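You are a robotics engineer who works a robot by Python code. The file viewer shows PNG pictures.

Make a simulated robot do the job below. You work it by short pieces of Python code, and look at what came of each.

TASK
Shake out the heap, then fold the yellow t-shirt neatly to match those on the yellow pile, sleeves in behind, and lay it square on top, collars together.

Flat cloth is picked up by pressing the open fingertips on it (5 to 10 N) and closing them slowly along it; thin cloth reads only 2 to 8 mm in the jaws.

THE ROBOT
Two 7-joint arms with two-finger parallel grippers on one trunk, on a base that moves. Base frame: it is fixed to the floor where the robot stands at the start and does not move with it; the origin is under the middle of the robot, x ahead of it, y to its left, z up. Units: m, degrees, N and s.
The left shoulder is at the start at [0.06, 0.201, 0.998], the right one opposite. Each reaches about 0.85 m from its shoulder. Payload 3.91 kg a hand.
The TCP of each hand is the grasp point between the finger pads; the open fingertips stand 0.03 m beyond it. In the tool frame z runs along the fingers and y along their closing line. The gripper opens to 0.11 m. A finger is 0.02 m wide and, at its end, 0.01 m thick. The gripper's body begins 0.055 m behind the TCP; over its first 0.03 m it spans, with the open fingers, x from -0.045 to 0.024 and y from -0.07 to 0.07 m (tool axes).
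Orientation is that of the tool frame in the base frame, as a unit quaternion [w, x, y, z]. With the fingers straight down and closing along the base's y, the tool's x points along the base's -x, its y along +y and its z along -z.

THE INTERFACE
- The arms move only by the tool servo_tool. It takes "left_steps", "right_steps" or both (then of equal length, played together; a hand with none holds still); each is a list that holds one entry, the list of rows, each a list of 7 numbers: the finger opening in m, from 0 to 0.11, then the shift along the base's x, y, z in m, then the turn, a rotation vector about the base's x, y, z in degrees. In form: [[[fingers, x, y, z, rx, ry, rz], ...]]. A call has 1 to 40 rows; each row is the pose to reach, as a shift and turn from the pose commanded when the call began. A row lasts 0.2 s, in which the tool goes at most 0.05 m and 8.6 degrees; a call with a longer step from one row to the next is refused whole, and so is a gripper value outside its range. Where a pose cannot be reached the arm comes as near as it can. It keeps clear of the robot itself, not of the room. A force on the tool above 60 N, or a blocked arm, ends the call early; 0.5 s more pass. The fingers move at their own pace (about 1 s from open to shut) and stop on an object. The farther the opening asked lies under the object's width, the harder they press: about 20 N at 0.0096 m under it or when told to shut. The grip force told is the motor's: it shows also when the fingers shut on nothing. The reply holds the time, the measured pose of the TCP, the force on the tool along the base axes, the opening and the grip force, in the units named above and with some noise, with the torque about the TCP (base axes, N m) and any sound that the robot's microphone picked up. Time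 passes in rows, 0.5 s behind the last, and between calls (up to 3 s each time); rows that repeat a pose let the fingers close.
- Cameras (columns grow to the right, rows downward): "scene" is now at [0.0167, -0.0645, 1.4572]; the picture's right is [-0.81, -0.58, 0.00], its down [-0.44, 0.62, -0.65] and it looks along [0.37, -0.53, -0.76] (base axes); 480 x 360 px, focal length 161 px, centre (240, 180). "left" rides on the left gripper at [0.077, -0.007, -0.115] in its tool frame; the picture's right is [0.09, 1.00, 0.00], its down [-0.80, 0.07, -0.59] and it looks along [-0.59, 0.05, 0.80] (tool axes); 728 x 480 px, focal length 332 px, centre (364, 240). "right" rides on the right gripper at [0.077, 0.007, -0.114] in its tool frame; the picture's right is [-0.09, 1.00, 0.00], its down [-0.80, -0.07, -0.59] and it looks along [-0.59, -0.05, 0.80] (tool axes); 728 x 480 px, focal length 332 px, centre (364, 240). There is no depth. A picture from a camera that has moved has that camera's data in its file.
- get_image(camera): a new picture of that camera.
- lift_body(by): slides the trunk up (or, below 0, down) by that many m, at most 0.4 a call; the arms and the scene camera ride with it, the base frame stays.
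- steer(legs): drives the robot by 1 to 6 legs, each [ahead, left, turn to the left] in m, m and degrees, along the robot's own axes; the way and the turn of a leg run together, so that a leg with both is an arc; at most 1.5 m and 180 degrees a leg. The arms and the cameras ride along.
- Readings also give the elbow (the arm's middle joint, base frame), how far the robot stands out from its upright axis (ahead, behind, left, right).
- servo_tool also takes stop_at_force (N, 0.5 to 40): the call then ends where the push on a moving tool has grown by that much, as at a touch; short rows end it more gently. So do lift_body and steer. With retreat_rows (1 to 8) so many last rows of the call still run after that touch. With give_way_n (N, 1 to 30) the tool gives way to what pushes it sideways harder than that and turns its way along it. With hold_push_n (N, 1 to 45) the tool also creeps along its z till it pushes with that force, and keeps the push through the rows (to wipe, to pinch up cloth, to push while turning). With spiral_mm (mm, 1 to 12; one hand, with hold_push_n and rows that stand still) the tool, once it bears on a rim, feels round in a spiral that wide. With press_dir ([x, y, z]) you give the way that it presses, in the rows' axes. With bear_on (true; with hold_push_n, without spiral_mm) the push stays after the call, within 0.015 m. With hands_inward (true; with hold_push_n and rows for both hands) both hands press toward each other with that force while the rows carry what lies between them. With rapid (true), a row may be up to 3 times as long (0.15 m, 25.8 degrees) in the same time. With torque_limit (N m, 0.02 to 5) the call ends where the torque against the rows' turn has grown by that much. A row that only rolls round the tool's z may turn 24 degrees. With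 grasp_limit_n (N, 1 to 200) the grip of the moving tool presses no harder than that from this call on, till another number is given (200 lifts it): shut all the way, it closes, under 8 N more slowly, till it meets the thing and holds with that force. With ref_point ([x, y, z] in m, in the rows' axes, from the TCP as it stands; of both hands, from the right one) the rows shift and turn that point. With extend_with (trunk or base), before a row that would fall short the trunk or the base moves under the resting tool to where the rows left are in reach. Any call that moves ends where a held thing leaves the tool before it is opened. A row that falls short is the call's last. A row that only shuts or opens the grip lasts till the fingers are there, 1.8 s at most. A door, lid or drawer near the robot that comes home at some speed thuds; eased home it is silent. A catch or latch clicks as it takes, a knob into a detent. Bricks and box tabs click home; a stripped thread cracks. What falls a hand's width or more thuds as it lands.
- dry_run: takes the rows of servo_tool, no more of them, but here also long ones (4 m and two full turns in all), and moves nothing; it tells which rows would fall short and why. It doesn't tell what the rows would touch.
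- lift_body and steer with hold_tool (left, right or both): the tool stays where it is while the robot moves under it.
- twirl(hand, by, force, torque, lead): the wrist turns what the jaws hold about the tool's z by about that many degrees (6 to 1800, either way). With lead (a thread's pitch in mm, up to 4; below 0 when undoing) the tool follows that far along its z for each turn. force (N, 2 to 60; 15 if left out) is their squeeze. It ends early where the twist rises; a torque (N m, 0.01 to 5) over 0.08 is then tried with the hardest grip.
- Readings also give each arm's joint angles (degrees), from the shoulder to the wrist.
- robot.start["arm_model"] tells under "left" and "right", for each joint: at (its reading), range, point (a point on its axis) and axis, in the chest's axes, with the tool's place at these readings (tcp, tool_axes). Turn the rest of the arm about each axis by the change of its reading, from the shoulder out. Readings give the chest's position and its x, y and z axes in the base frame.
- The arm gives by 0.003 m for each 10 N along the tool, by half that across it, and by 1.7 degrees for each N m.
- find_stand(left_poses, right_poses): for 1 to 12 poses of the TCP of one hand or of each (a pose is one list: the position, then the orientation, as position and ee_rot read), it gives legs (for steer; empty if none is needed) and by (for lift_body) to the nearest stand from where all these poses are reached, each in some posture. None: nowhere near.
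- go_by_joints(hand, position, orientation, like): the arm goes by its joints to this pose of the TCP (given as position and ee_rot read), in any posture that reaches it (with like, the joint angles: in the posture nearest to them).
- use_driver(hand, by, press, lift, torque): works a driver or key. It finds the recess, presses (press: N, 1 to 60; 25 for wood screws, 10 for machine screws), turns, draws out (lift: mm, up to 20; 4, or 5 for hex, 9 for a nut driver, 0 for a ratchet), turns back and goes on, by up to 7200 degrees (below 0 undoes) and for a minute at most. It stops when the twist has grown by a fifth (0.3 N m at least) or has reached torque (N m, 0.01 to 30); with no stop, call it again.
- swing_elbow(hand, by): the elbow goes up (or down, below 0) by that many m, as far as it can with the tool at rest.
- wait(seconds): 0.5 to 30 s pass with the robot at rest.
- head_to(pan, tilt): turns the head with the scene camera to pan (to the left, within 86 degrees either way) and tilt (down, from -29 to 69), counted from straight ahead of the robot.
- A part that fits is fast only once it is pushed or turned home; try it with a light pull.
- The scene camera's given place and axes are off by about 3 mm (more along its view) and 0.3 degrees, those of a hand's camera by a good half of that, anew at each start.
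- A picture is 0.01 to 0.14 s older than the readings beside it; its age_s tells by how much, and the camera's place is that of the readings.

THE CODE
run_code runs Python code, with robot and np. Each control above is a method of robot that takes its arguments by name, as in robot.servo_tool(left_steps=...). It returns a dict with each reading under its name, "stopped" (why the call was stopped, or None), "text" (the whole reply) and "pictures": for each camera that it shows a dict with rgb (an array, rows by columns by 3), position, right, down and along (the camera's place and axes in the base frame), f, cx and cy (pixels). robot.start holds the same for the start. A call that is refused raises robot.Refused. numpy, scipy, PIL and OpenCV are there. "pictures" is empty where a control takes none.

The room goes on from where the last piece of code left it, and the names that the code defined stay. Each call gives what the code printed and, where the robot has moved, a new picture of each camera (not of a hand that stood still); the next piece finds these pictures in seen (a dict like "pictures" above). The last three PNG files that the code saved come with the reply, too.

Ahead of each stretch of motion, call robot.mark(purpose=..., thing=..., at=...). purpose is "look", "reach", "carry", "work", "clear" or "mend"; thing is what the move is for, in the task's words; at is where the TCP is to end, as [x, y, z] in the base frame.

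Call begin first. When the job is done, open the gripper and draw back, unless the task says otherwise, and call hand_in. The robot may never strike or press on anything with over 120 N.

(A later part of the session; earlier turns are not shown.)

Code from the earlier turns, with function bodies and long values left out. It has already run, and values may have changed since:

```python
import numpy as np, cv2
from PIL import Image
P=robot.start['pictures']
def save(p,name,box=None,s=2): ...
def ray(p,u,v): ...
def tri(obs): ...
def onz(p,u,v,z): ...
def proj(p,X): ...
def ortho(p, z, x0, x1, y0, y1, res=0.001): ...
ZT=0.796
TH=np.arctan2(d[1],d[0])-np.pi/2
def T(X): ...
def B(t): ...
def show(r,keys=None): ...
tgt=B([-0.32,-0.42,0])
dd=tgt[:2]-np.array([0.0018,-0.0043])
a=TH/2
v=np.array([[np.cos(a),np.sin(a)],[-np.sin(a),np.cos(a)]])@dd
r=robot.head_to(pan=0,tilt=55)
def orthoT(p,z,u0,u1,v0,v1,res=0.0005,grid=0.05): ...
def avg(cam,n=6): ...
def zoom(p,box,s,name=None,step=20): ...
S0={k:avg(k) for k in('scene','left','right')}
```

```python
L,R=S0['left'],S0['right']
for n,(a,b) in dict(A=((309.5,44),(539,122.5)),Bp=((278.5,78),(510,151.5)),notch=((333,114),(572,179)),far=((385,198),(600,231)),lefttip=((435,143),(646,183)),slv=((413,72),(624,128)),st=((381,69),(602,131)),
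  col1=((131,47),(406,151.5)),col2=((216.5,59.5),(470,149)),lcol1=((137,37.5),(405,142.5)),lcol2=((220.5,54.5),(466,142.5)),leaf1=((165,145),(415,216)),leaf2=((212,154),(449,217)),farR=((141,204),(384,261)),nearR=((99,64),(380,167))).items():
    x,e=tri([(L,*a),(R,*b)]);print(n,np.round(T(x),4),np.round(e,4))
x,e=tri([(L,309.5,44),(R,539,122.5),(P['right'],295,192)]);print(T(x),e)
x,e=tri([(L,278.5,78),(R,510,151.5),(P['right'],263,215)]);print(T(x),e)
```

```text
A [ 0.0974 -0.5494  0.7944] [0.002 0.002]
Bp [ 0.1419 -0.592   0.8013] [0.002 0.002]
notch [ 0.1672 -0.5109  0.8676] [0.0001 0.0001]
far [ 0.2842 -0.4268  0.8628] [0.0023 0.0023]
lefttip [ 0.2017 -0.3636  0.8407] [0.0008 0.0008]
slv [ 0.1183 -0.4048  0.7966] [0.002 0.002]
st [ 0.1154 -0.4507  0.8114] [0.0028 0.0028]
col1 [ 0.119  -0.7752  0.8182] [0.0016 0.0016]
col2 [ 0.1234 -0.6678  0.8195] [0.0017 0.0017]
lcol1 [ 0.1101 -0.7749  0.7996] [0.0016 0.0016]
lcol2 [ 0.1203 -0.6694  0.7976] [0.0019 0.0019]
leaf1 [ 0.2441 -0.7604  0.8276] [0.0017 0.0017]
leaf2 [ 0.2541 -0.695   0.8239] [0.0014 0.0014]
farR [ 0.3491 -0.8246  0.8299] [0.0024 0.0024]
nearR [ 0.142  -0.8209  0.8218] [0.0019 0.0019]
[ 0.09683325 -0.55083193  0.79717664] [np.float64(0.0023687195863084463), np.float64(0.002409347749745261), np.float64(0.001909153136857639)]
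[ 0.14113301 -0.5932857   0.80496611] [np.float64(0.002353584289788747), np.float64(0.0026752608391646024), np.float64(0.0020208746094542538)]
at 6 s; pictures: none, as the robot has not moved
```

```python
from scipy.spatial.transform import Rotation as Rot, Slerp
from scipy.interpolate import PchipInterpolator
RT=Rot.from_euler('z',TH)
R0=Rot.from_matrix(np.diag([-1.,1,-1]))
def ori(yaw=0,tilt=0,roll=0,side=0):
    # table-frame yaw, tilt forward from straight down, side lean (+ = tips toward the hand's left), roll about tool z
    return RT*Rot.from_euler('z',yaw,degrees=True)*Rot.from_euler('y',-tilt,degrees=True)*Rot.from_euler('x',side,degrees=True)*R0*Rot.from_euler('z',roll,degrees=True)
def q2R(q): return Rot.from_quat([q[1],q[2],q[3],q[0]])
def R2q(R): x=R.as_quat();return [float(x[3]),float(x[0]),float(x[1]),float(x[2])]
ST={};GAP={'left':0.11,'right':0.11}
def upd(r):
    for k,v in r.items():
        if k not in('pictures',): ST[k]=v
    return r
upd(r)
def cur(h): return T(ST[h+'_position']),q2R(ST[h+'_ee_rot'])
def tip(h):
    p,R=cur(h);return T(B(p)+R.apply([0,0,0.03]))
def tcp_for(tp,R): return T(B(tp)-R.apply([0,0,0.03]))
def dense(h,wps,ts=None,N=400):
    p0,Rr=cur(h);ps=[p0];Rs=[Rr];gs=[GAP[h]]
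    for w in wps:
        ps.append(np.array(w[0],float) if w[0] is not None else ps[-1]);Rs.append(w[1] if len(w)>1 and w[1] is not None else Rs[-1]);gs.append(w[2] if len(w)>2 and w[2] is not None else gs[-1])
    ps=np.array(ps)
    cost=np.array([max(np.linalg.norm(ps[i+1]-ps[i])/0.05,np.degrees((Rs[i+1]*Rs[i].inv()).magnitude())/8.6,0.05) for i in range(len(ps)-1)])
    return ps,Rs,np.array(gs),cost
def plan(left=None,right=None,speed=0.8,n=None,ease=True,lim=1.0):
    D={h:dense(h,w) for h,w in(('left',left),('right',right)) if w}
    if len(D)==2 and len(left)==len(right):
        c=np.maximum(D['left'][3],D['right'][3]);C={'left':c,'right':c}
    else: C={h:D[h][3] for h in D}
    n0=n or max(2,int(np.ceil(max(c.sum() for c in C.values())/speed))+1)
    for nn in range(n0,200):
        s=np.arange(nn+1)/nn
        if ease and nn>3:
            w=np.ones(nn);k=min(2,nn//3)
            for i in range(k): w[i]=w[-1-i]=(i+1)/(k+1)
            s=np.r_[0,np.cumsum(w)]/w.sum()
        s=np.clip(s,0,1)
        out={};ok=True
        for h,(ps,Rs,gs,_) in D.items():
            t=np.r_[0,np.cumsum(C[h])];t/=t[-1]
            p=PchipInterpolator(t,ps)(s);R=Slerp(t,Rot.concatenate(Rs))(s);g=np.interp(s,t,gs)
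            if np.linalg.norm(np.diff(p,axis=0),axis=1).max()>0.0495*lim or np.degrees((R[1:]*R[:-1].inv()).magnitude()).max()>8.5*lim: ok=False
            dp=B(p)-B(ps[0]);rv=np.degrees((R*Rs[0].inv()).as_rotvec())
            out[h+'_steps']=[[[float(np.clip(g[i],0,0.11)),*map(float,dp[i]),*map(float,rv[i])] for i in range(1,nn+1)]]
        if ok: return out
def go(left=None,right=None,speed=0.8,n=None,dry=False,ease=True,quiet=False,**kw):
    st=plan(left,right,speed,n,ease,3.0 if kw.get('rapid') else 1.0)
    if dry:
        r=robot.dry_run(**st);print(len(list(st.values())[0][0]),'rows:',r['text']);return r
    return run(st,quiet=quiet,**kw)
def run(st,quiet=False,**kw):
    r=upd(robot.servo_tool(**st,**kw))
    for k,v in st.items(): GAP[k[:-6]]=v[0][-1][0]
    if not quiet: show(r)
    extra=[l for l in r['text'].split('\n') if not l.startswith(('t:','left_','right_','trunk travel','robot x','stands out','chest','head pan'))]
    if extra: print(extra)
    return r
def mark(purpose,thing,t): robot.mark(purpose=purpose,thing=thing,at=[float(x) for x in B(t)])
g1=np.array([0.126,-0.563,0.826])
go(left=[([0.08,-0.25,1.17],ori(-25,25)),([0.03,-0.17,1.13],ori(-55,65))],right=[([0.08,-0.66,1.05],ori(30),0.09),(g1+[0,0,0.10],ori(46),0.08)],dry=True)
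```

```text
16 rows: every row is in reach
at 6 s; pictures: scene
```

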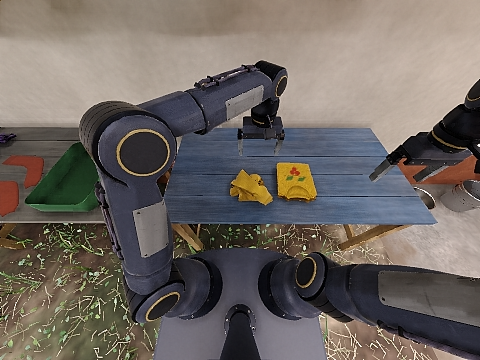

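```python
mark('reach','heap',g1+[0,0,0.09])
r=go(left=[([0.08,-0.25,1.17],ori(-25,25)),([0.03,-0.17,1.13],ori(-55,65))],right=[([0.08,-0.66,1.05],ori(30),0.09),(g1+[0,0,0.09],ori(46),0.08)])
```

```text
t 10.8 stopped None
left T [ 0.0291 -0.1691  1.1305] q [0.432, 0.499, 0.68, -0.319] F [1.0, -1.0, -0.1] gap 0.1099 gf 0.1 j [-56.7, -27.1, -79.3, 127.9, 29.1, 44.1, -106.1] elb [-0.351  0.01   1.367]
right T [ 0.1245 -0.5621  0.9165] q [0.0, -0.245, 0.969, 0.002] F [0.0, -0.1, 0.0] gap 0.0789 gf 0.1 j [1.4, 44.2, 10.9, 105.9, -43.4, 41.8, -3.3] elb [-0.029 -0.705  1.355]
["left joints allow a turn about the tool's z of: [140.0, -300.0]", "right joints allow a turn about the tool's z of: [260.0, -190.0]"]
at 11 s; pictures: scene, right, left
```

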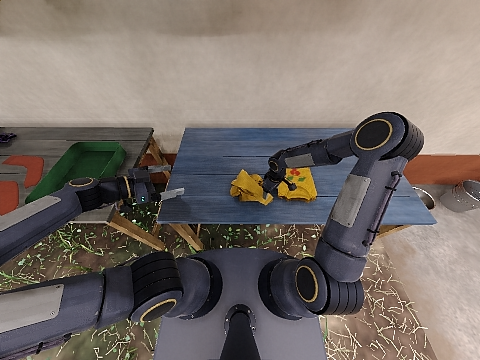

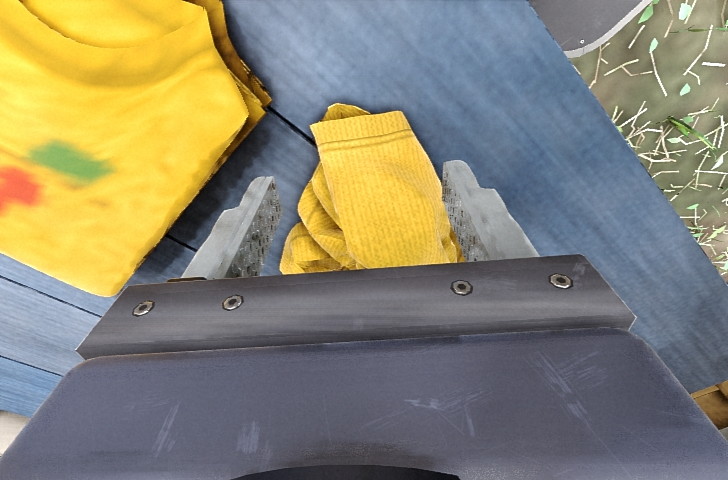

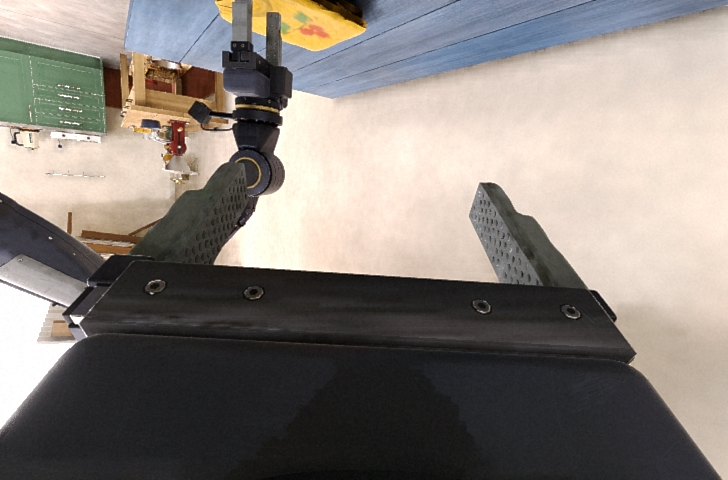

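```python
def foot(p,t,R,gap,im=None,col=(255,0,0)):
    im=p['rgb'].copy() if im is None else im
    for s in(-1,1):
        c=[B(t)+R.apply([a,s*(gap/2+b),0]) for a,b in[(-.01,0),(.01,0),(.01,.01),(-.01,.01)]]
        cv2.polylines(im,[np.round(proj(p,np.array(c))).astype(np.int32)],True,col,1)
    return im
R1=avg('right',3)
for nm,ob in dict(A=[(L,309.5,44),(R,539,122.5),(R1,401,110)],Bp=[(L,278.5,78),(R,510,151.5),(R1,310,125)]).items():
    x,e=tri(ob);print(nm,T(x),e)
q=dict(R1);q['rgb']=foot(R1,[0.126,-0.563,0.796],ori(46),0.08)
zoom(q,(230,70,500,280),4,'a.png')
```

```text
A [ 0.09770134 -0.54997539  0.79341496] [np.float64(0.001683134461473937), np.float64(0.002511383825171222), np.float64(0.0013974665784378167)]
Bp [ 0.14270306 -0.59262107  0.80170962] [np.float64(0.0010476201344183382), np.float64(0.003028459727039926), np.float64(0.0020810962605183145)]
at 11 s; pictures: a.png
```

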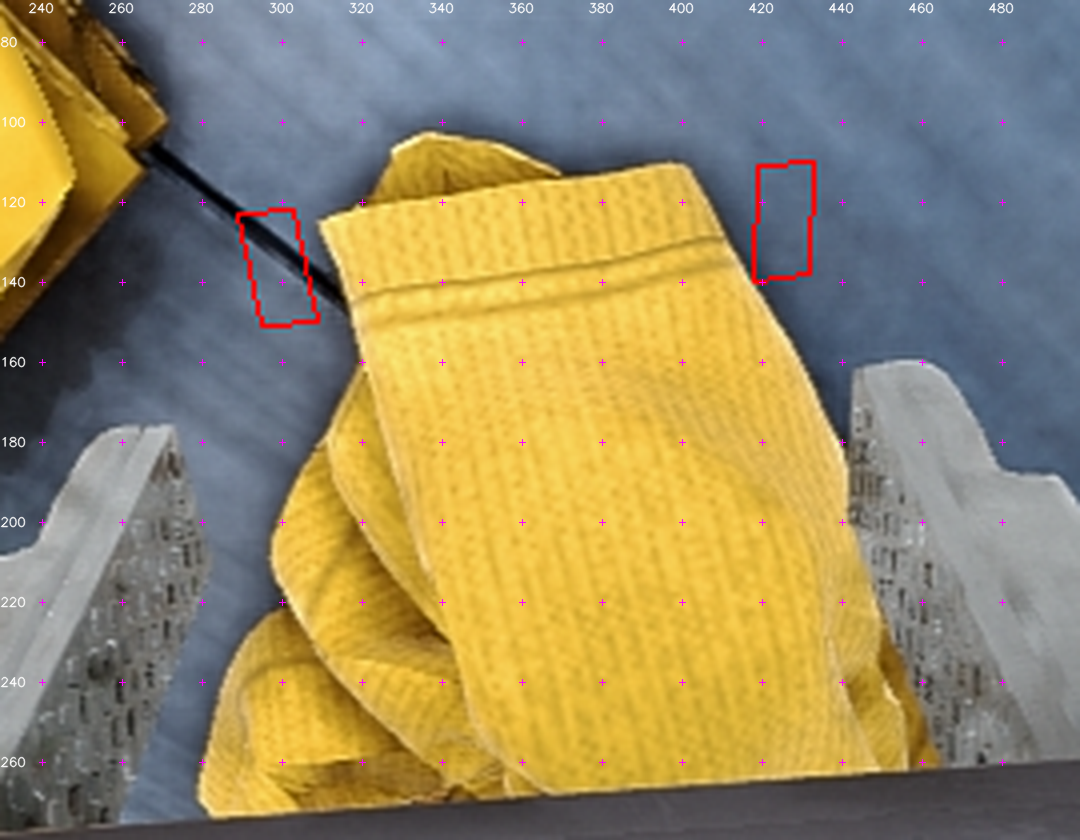

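```python
def still(h,n,gap=None): return [[GAP[h] if gap is None else gap,0,0,0,0,0,0] for _ in range(n)]
g1=np.array([0.116,-0.5425,0.826])
mark('reach','heap',g1)
r=go(right=[(g1+[0,0,0.045],ori(46),0.056),(g1+[0,0,0.006],ori(46),0.056)],speed=0.6)
r=run({'right_steps':[still('right',4)]},hold_push_n=7)
```

```text
t 12.1 stopped None
left T [ 0.0285 -0.1687  1.1305] q [0.433, 0.499, 0.68, -0.32] F [1.1, -1.0, -0.4] gap 0.1099 gf 0.1 j [-56.6, -27.1, -79.2, 127.9, 29.1, 44.2, -106.1] elb [-0.351  0.01   1.367]
right T [ 0.1162 -0.5413  0.8353] q [0.0, -0.244, 0.97, -0.005] F [-0.9, 0.3, 9.0] gap 0.0561 gf 0.0 j [-2.8, 56.5, 4.3, 104.9, -52.3, 31.1, 7.7] elb [ 0.017 -0.668  1.308]
["right joints allow a turn about the tool's z of: [260.0, -190.0]"]
t 13.0 stopped None
left T [ 0.0289 -0.1686  1.1308] q [0.432, 0.499, 0.68, -0.319] F [1.0, -1.0, -0.4] gap 0.1099 gf 0.1 j [-56.6, -27.0, -79.0, 127.8, 29.1, 44.3, -105.9] elb [-0.351  0.009  1.367]
right T [ 0.1167 -0.5416  0.8355] q [0.0, -0.244, 0.97, -0.005] F [-1.0, 0.8, 6.4] gap 0.0561 gf 0.2 j [-2.8, 56.4, 4.4, 104.8, -52.2, 31.2, 7.6] elb [ 0.016 -0.668  1.308]
["right joints allow a turn about the tool's z of: [260.0, -190.0]"]
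at 13 s; pictures: scene, right
```

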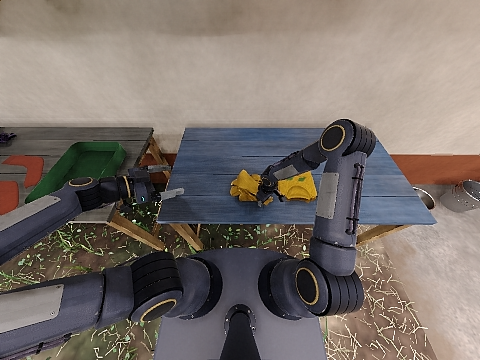

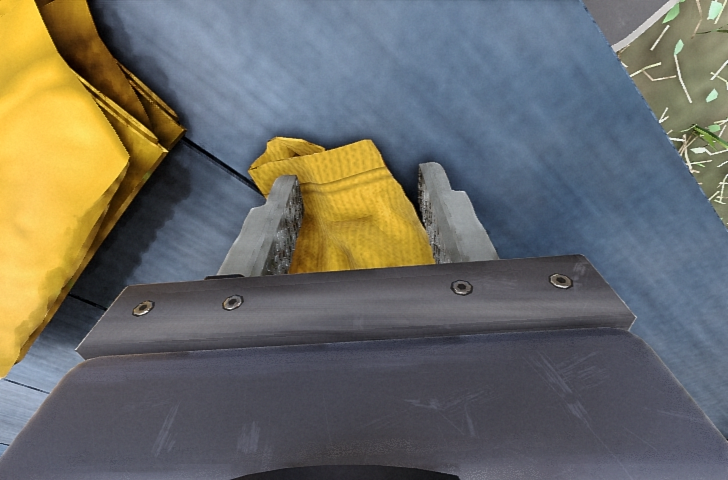

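```python
def closing(h,n=6,hold=1): return [[float(g),0,0,0,0,0,0] for g in list(np.linspace(GAP[h],0,n+1)[1:])+[0]*hold]
r=run({'right_steps':[closing('right')]},hold_push_n=7)
```

```text
t 16.2 stopped None
left T [ 0.0288 -0.1689  1.131 ] q [0.432, 0.499, 0.68, -0.319] F [1.0, -1.1, -0.2] gap 0.1099 gf 0.1 j [-56.5, -27.0, -78.9, 127.8, 29.1, 44.3, -105.9] elb [-0.351  0.009  1.367]
right T [ 0.1172 -0.5419  0.8356] q [0.0, -0.245, 0.969, -0.005] F [0.0, -1.8, 7.8] gap 0.0059 gf 11.2 j [-2.6, 56.4, 4.4, 104.8, -52.1, 31.2, 7.3] elb [ 0.016 -0.668  1.308]
["right joints allow a turn about the tool's z of: [260.0, -190.0]"]
at 16 s; pictures: scene, right
```

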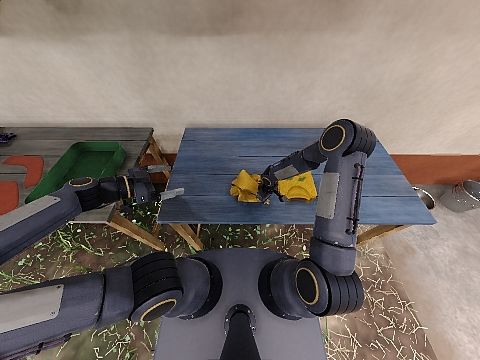

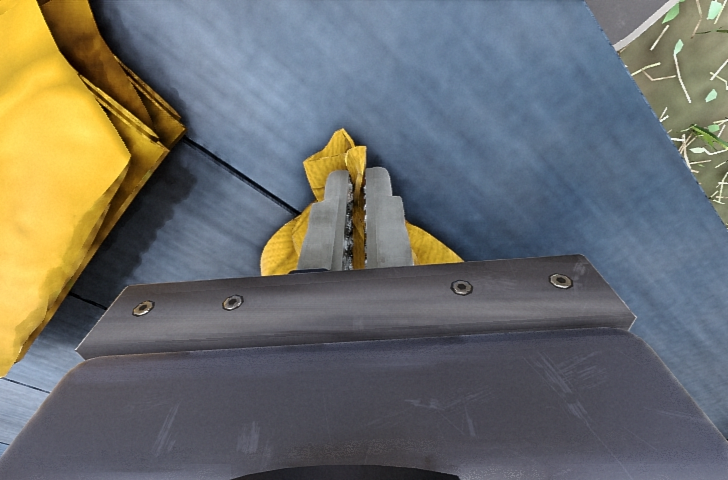

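```python
w=[([0.13,-0.51,0.97],ori(46,5)),([0.17,-0.44,1.22],ori(42,25)),([0.19,-0.42,1.46],ori(40,50))]
d=go(right=w,dry=True)
if 'every row' in d['text']:
    mark('work','heap',w[-1][0])
    r=go(right=w,speed=0.85)
```

```text
18 rows: every row is in reach
t 20.5 stopped None
left T [ 0.0291 -0.1688  1.1309] q [0.432, 0.499, 0.68, -0.319] F [1.4, -0.7, -0.3] gap 0.1099 gf 0.1 j [-56.7, -27.0, -79.2, 127.8, 29.1, 44.2, -106.0] elb [-0.351  0.01   1.367]
right T [ 0.1892 -0.4198  1.4577] q [0.415, -0.177, 0.888, 0.085] F [0.0, -0.2, -0.9] gap 0.0053 gf 19.8 j [-17.7, 21.4, 31.5, 55.1, -25.8, 69.2, -2.0] elb [-0.147 -0.689  1.437]
["right joints allow a turn about the tool's z of: [180.0, -180.0]"]
at 21 s; pictures: scene, right
```

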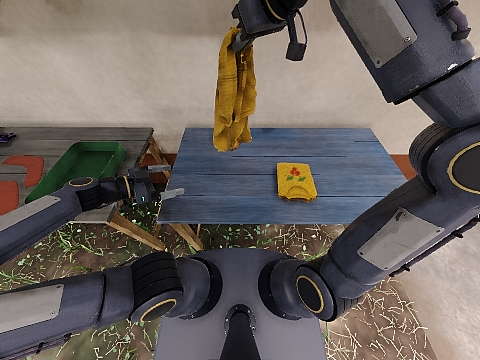

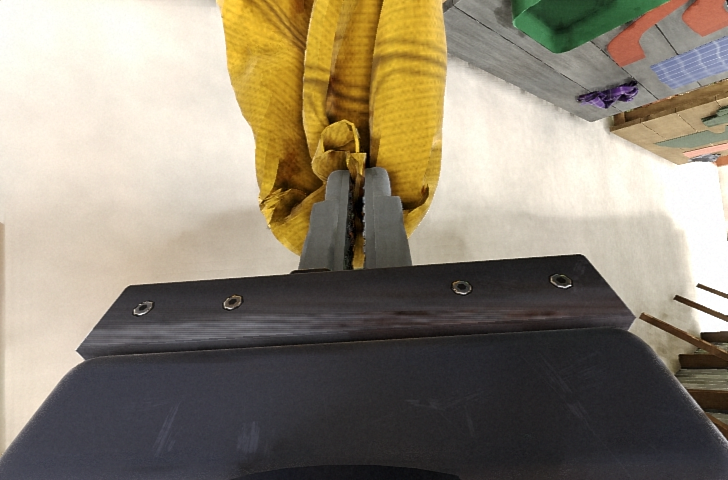

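```python
S1={k:avg(k,4) for k in('scene','left','right')}
zoom(S1['scene'],(180,10,300,165),7,'a.png',10)
save(S1['left']['rgb'][::-1,::-1].copy(),'b.png',(100,180,628,480),2.6)
```

```text
at 22 s; pictures: a.png, b.png
```

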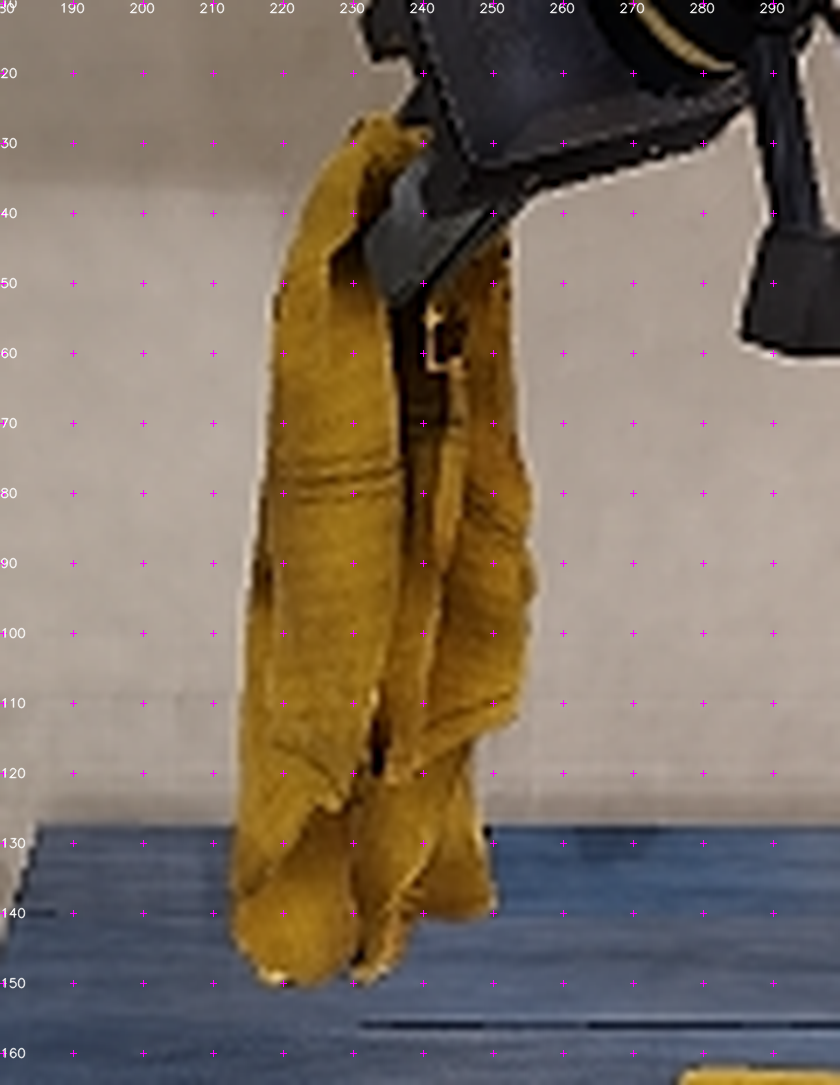

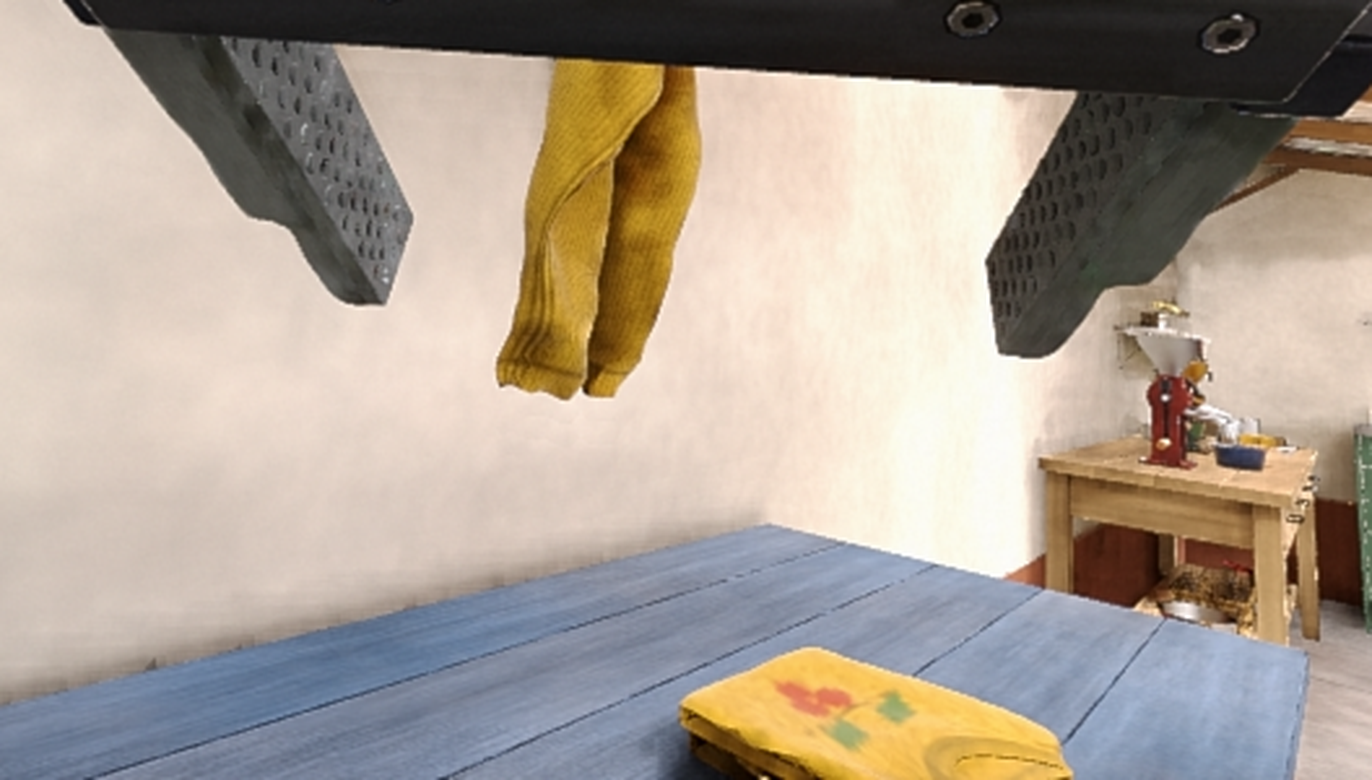

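```python
for a,b in[((407.8,146),(221,150)),((396,146),(232,150)),((435,152),(213,143)),((435,152),(250,140))]:
    x,e=tri([(S1['left'],*a),(S1['scene'],*b)]);print(T(x),e)
def gam(im,g=0.7): return (255*(im/255.)**g).astype(np.uint8)
save(gam(S1['right']['rgb'][::-1,::-1].copy()),'a.png',(250,190,540,480),3.5)
save(S1['left']['rgb'][::-1,::-1].copy(),'b.png',(270,195,400,345),7)
```

```text
[ 0.21888361 -0.33619052  1.08003162] [np.float64(0.007306421268168069), np.float64(0.007306421268168308)]
[ 0.23404262 -0.37980807  1.07313007] [np.float64(0.0008873652534588947), np.float64(0.0008873652534586891)]
[ 0.23994158 -0.3060632   1.09090718] [np.float64(0.015841202113666308), np.float64(0.015841202113665964)]
[ 0.3560145 -0.4505287  1.0514057] [np.float64(0.024415538187968818), np.float64(0.024415538187968787)]
at 22 s; pictures: a.png, b.png
```

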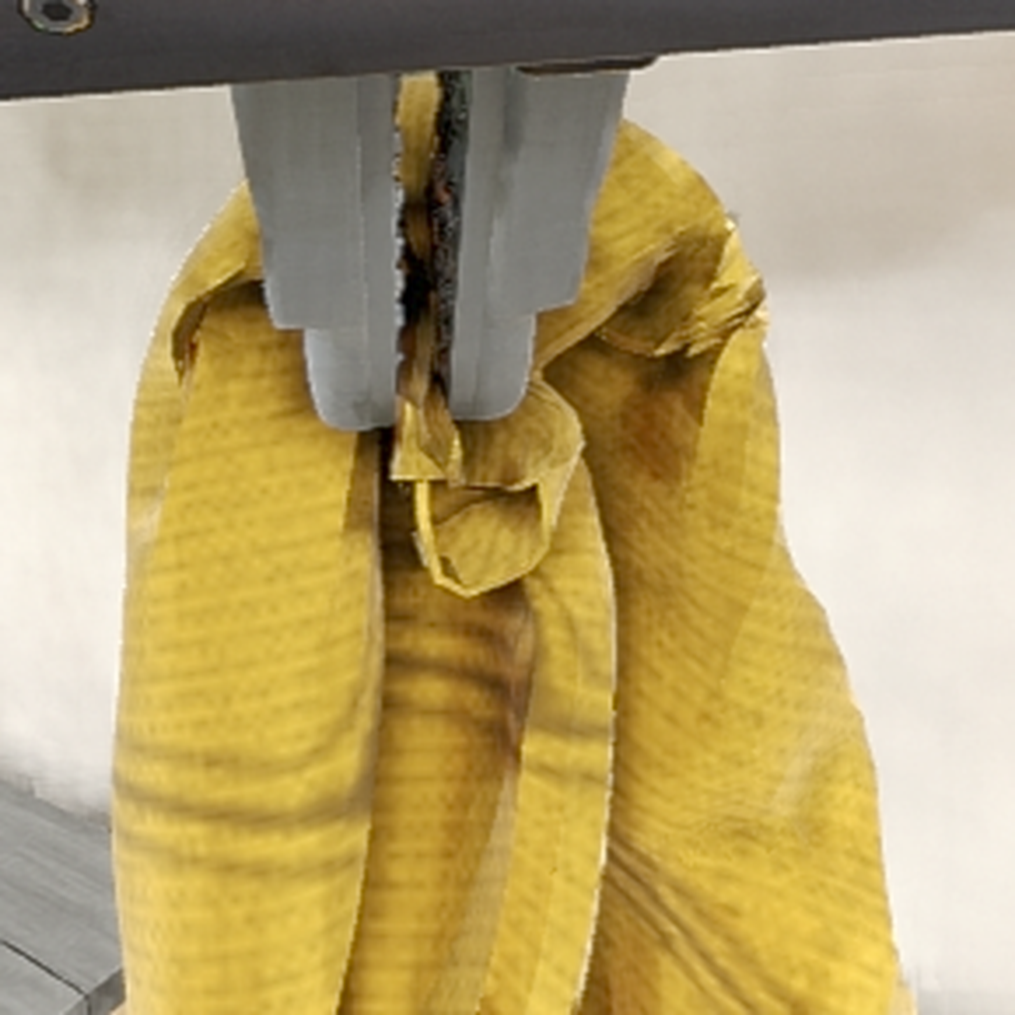

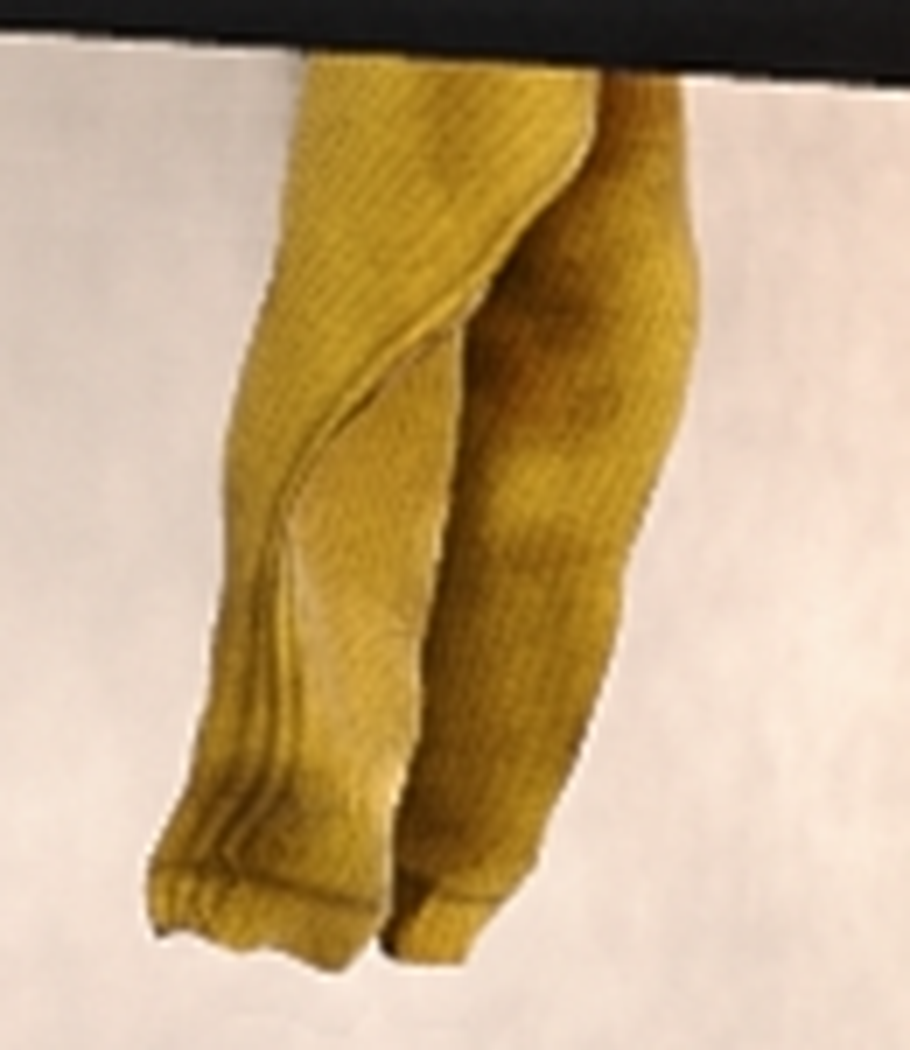

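```python
Rl=ori(-45,75)
c2=np.array([0.222,-0.338,1.10])
pre=T(B(c2)-Rl.apply([0,0,0.115]))
print(pre)
d=go(left=[(pre,Rl,0.07)],dry=True)
if 'every row' in d['text']:
    mark('reach','yellow t-shirt',pre)
    r=go(left=[(pre,Rl,0.07)],speed=0.7)
    S2={k:avg(k,4) for k in('scene','left')}
    save(gam(S2['left']['rgb'][::-1,::-1].copy(),0.85),'a.png',(180,190,560,480),3.5)
```

```text
[ 0.14345354 -0.25945354  1.12976419]
5 rows: every row is in reach
t 23.9 stopped None
left T [ 0.1433 -0.2597  1.1296] q [0.523, 0.412, 0.678, -0.312] F [1.5, -0.2, -0.4] gap 0.07 gf 0.1 j [-102.5, -46.7, -95.7, 127.7, 40.3, -0.1, -112.3] elb [-0.213  0.091  1.264]
right T [ 0.1884 -0.4206  1.4578] q [0.415, -0.177, 0.888, 0.085] F [0.0, -0.2, -0.8] gap 0.0053 gf 19.9 j [-17.5, 21.1, 31.5, 55.4, -25.7, 69.2, -2.0] elb [-0.149 -0.691  1.438]
["left joints allow a turn about the tool's z of: [260.0, -360.0]"]
at 24 s; pictures: scene, left, a.png
```

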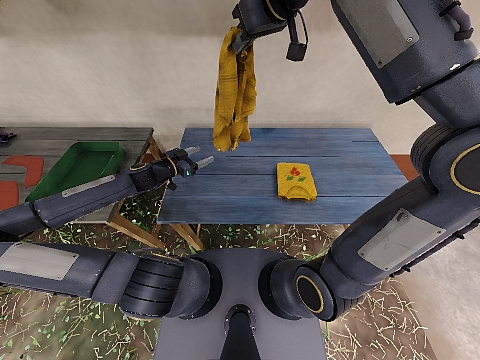

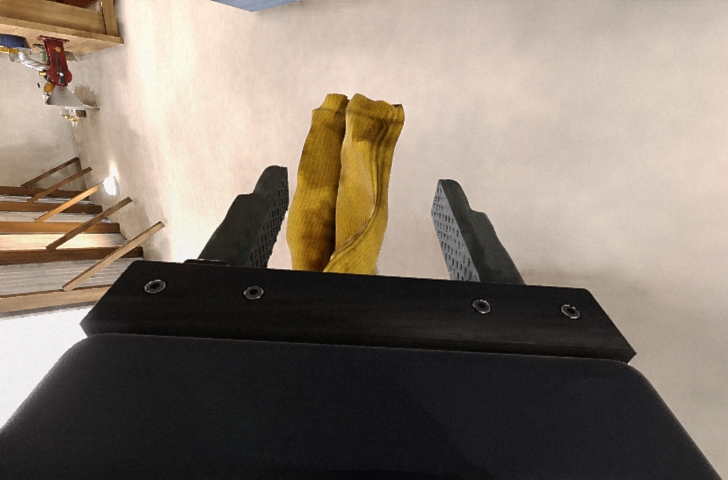

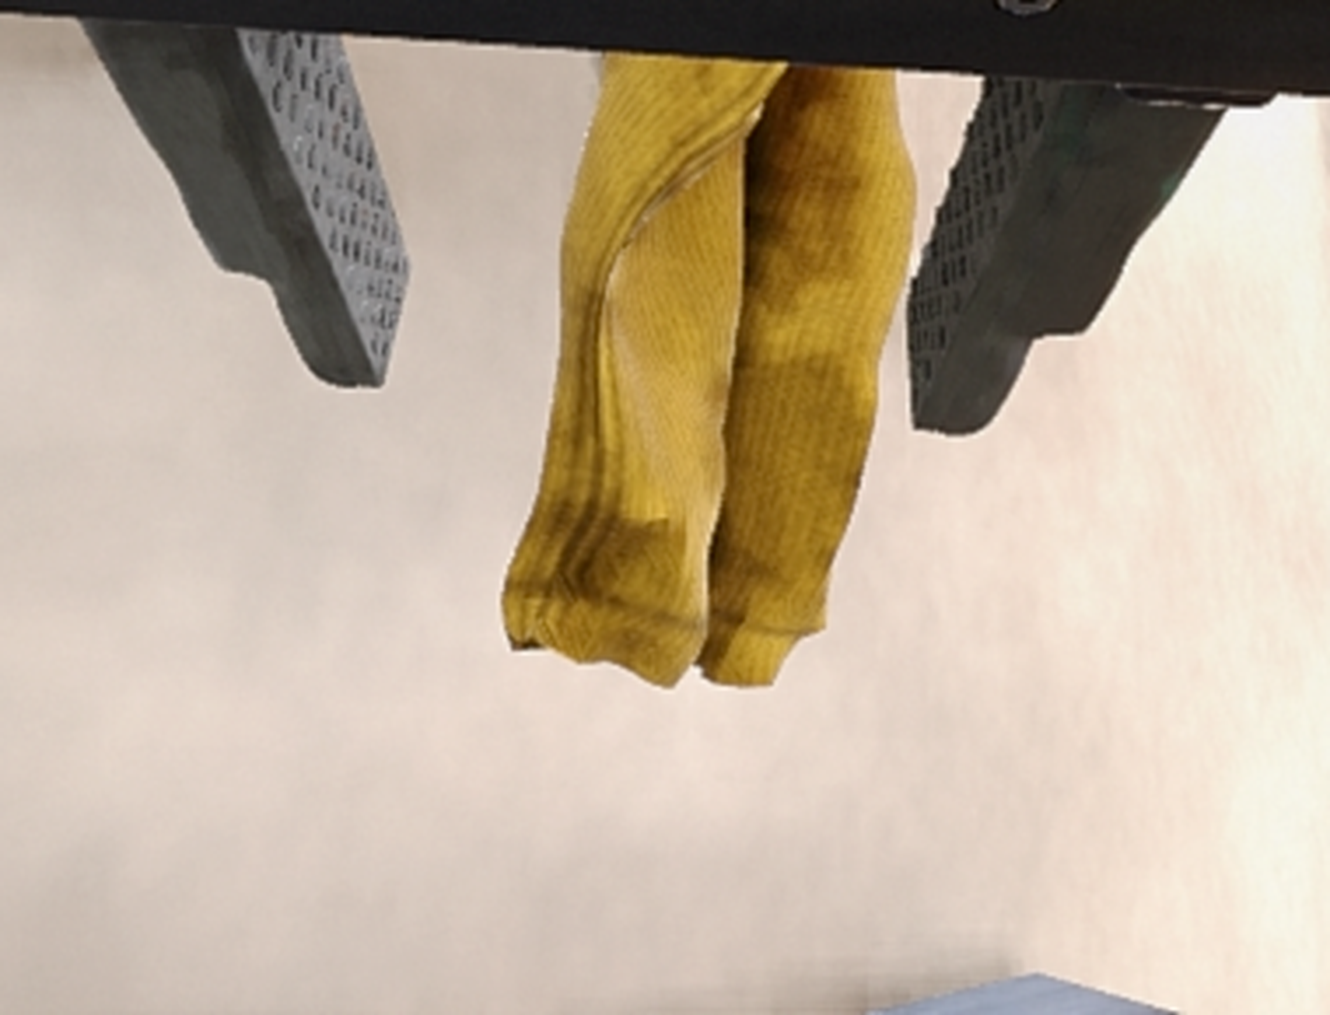

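```python
for n,a,b in[('seam',(434.1,150.4),(399.9,103.9)),('low',(409.1,145.4),(355,93)),('rleg',(390.9,146.6),(326.4,93.6)),('rleg2',(380.3,161.5),(311.3,109.5))]:
    x,e=tri([(S1['left'],*a),(S2['left'],*b)]);print(n,T(x),e,proj(S2['scene'],x))
zoom(S2['scene'],(180,10,300,175),7,'a.png',10)
q=S2['scene'];im=zoom(q,(195,85,275,165),12,None,10)
for a in [(399.9,103.9),(355,93),(326.4,93.6)]:
    o,d=ray(S2['left'],*a)
    for s in np.arange(0.18,0.36,0.02):
        u,v=proj(q,o+d*s);cv2.circle(im,(int((u-195+.5)*12),int((v-85+.5)*12)),2,(0,255,255),-1);cv2.putText(im,'%d'%round(s*100),(int((u-195+.5)*12),int((v-85+.5)*12)-4),0,0.35,(0,255,255),1)
save(im,'b.png',s=1)
```

```text
seam [ 0.22816322 -0.31261405  1.07881815] [np.float64(0.00029523881876263844), np.float64(0.0002952388187625145)] [216.60006703 150.22286645]
low [ 0.22211336 -0.34663918  1.07381122] [np.float64(0.0009287783057801465), np.float64(0.0009287783057804017)] [224.41269908 152.0522087 ]
rleg [ 0.21045836 -0.36375387  1.0759354 ] [np.float64(0.0002982406920600023), np.float64(0.0002982406920602458)] [228.18940486 153.65087366]
rleg2 [ 0.27581343 -0.4614194   1.08882649] [np.float64(0.0015507904365682087), np.float64(0.001550790436568208)] [250.44495679 141.05492672]
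at 24 s; pictures: a.png, b.png
```

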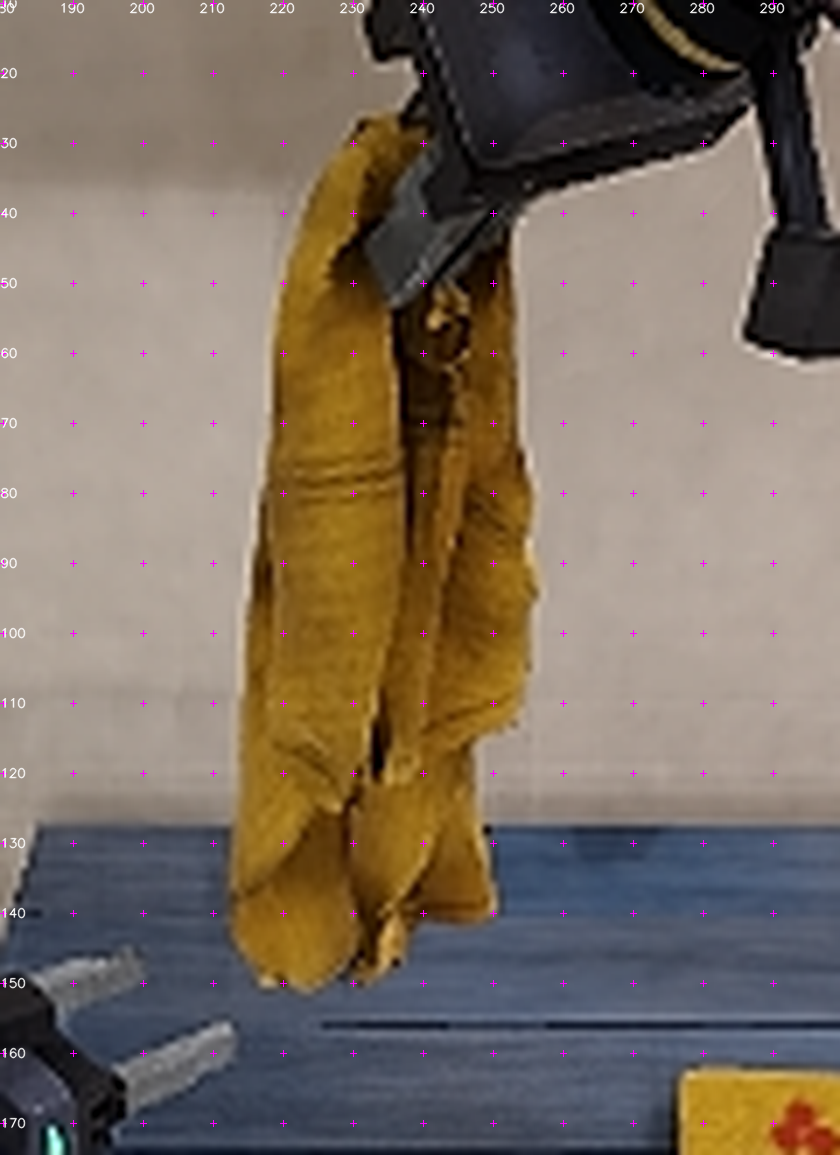

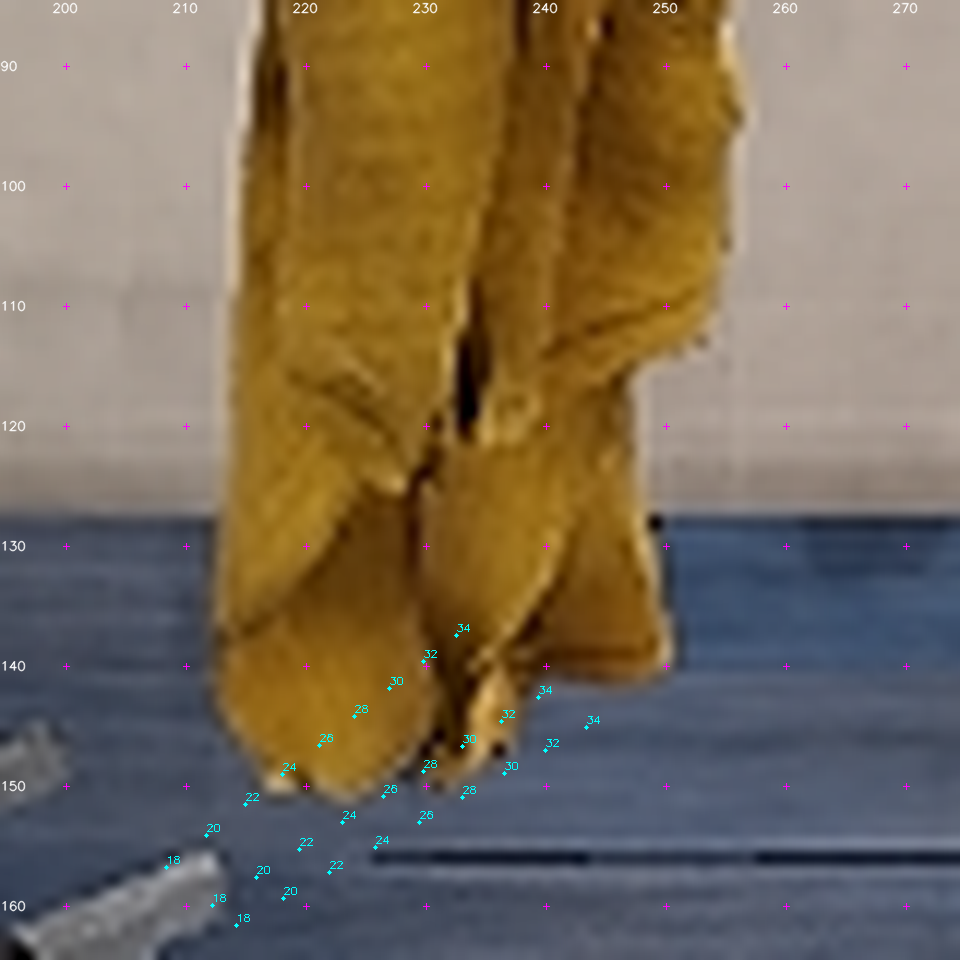

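```python
def ori2(yaw,lean=0,ldir=0):
    ax=np.array([np.sin(np.radians(ldir)),-np.cos(np.radians(ldir)),0])
    return RT*Rot.from_rotvec(ax*np.radians(lean))*Rot.from_euler('z',yaw,degrees=True)*R0
print((ori2(40,50,40)*ori(40,50).inv()).magnitude())
wr=[([0.20,-0.43,1.40],ori2(-40,35,30)),([0.21,-0.42,1.33],ori2(-135,30,25))]
wl=[([0.10,-0.225,1.14],ori(-50,78),0.07),([0.08,-0.21,1.15],ori(-52,80),0.07)]
d=go(left=wl,right=wr,dry=True)
```

```text
3.17980065539225e-17
27 rows: every row is in reach
at 24 s; pictures: scene
```

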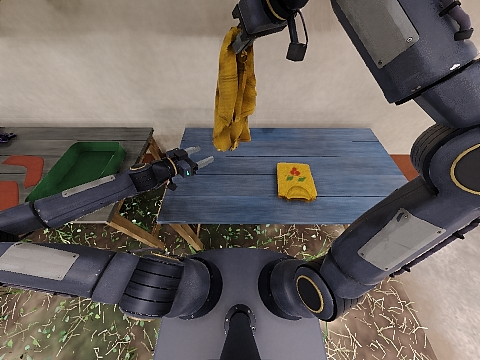

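```python
mark('work','yellow t-shirt',wr[-1][0])
r=go(left=wl,right=wr,speed=0.95)
S3={k:avg(k,4) for k in('scene','left','right')}
zoom(S3['scene'],(175,40,295,200),7,'a.png',10)
save(gam(S3['left']['rgb'][::-1,::-1].copy(),0.85),'b.png',(180,190,560,480),3.5)
```

```text
t 29.0 stopped None
left T [ 0.0801 -0.2094  1.1503] q [0.526, 0.438, 0.629, -0.37] F [1.1, -0.4, -0.3] gap 0.07 gf 0.1 j [-79.3, -42.1, -88.2, 128.9, 37.3, 26.7, -112.4] elb [-0.309  0.081  1.288]
right T [ 0.2105 -0.4198  1.3298] q [0.028, 0.938, 0.232, 0.256] F [0.0, -0.1, -0.9] gap 0.005 gf 20.2 j [-35.2, 27.6, 0.6, 61.4, -21.3, 72.8, 168.7] elb [-0.137 -0.635  1.441]
["left joints allow a turn about the tool's z of: [150.0, -310.0]", "right joints allow a turn about the tool's z of: [0.0, -360.0]"]
at 29 s; pictures: scene, right, left, a.png, b.png
```

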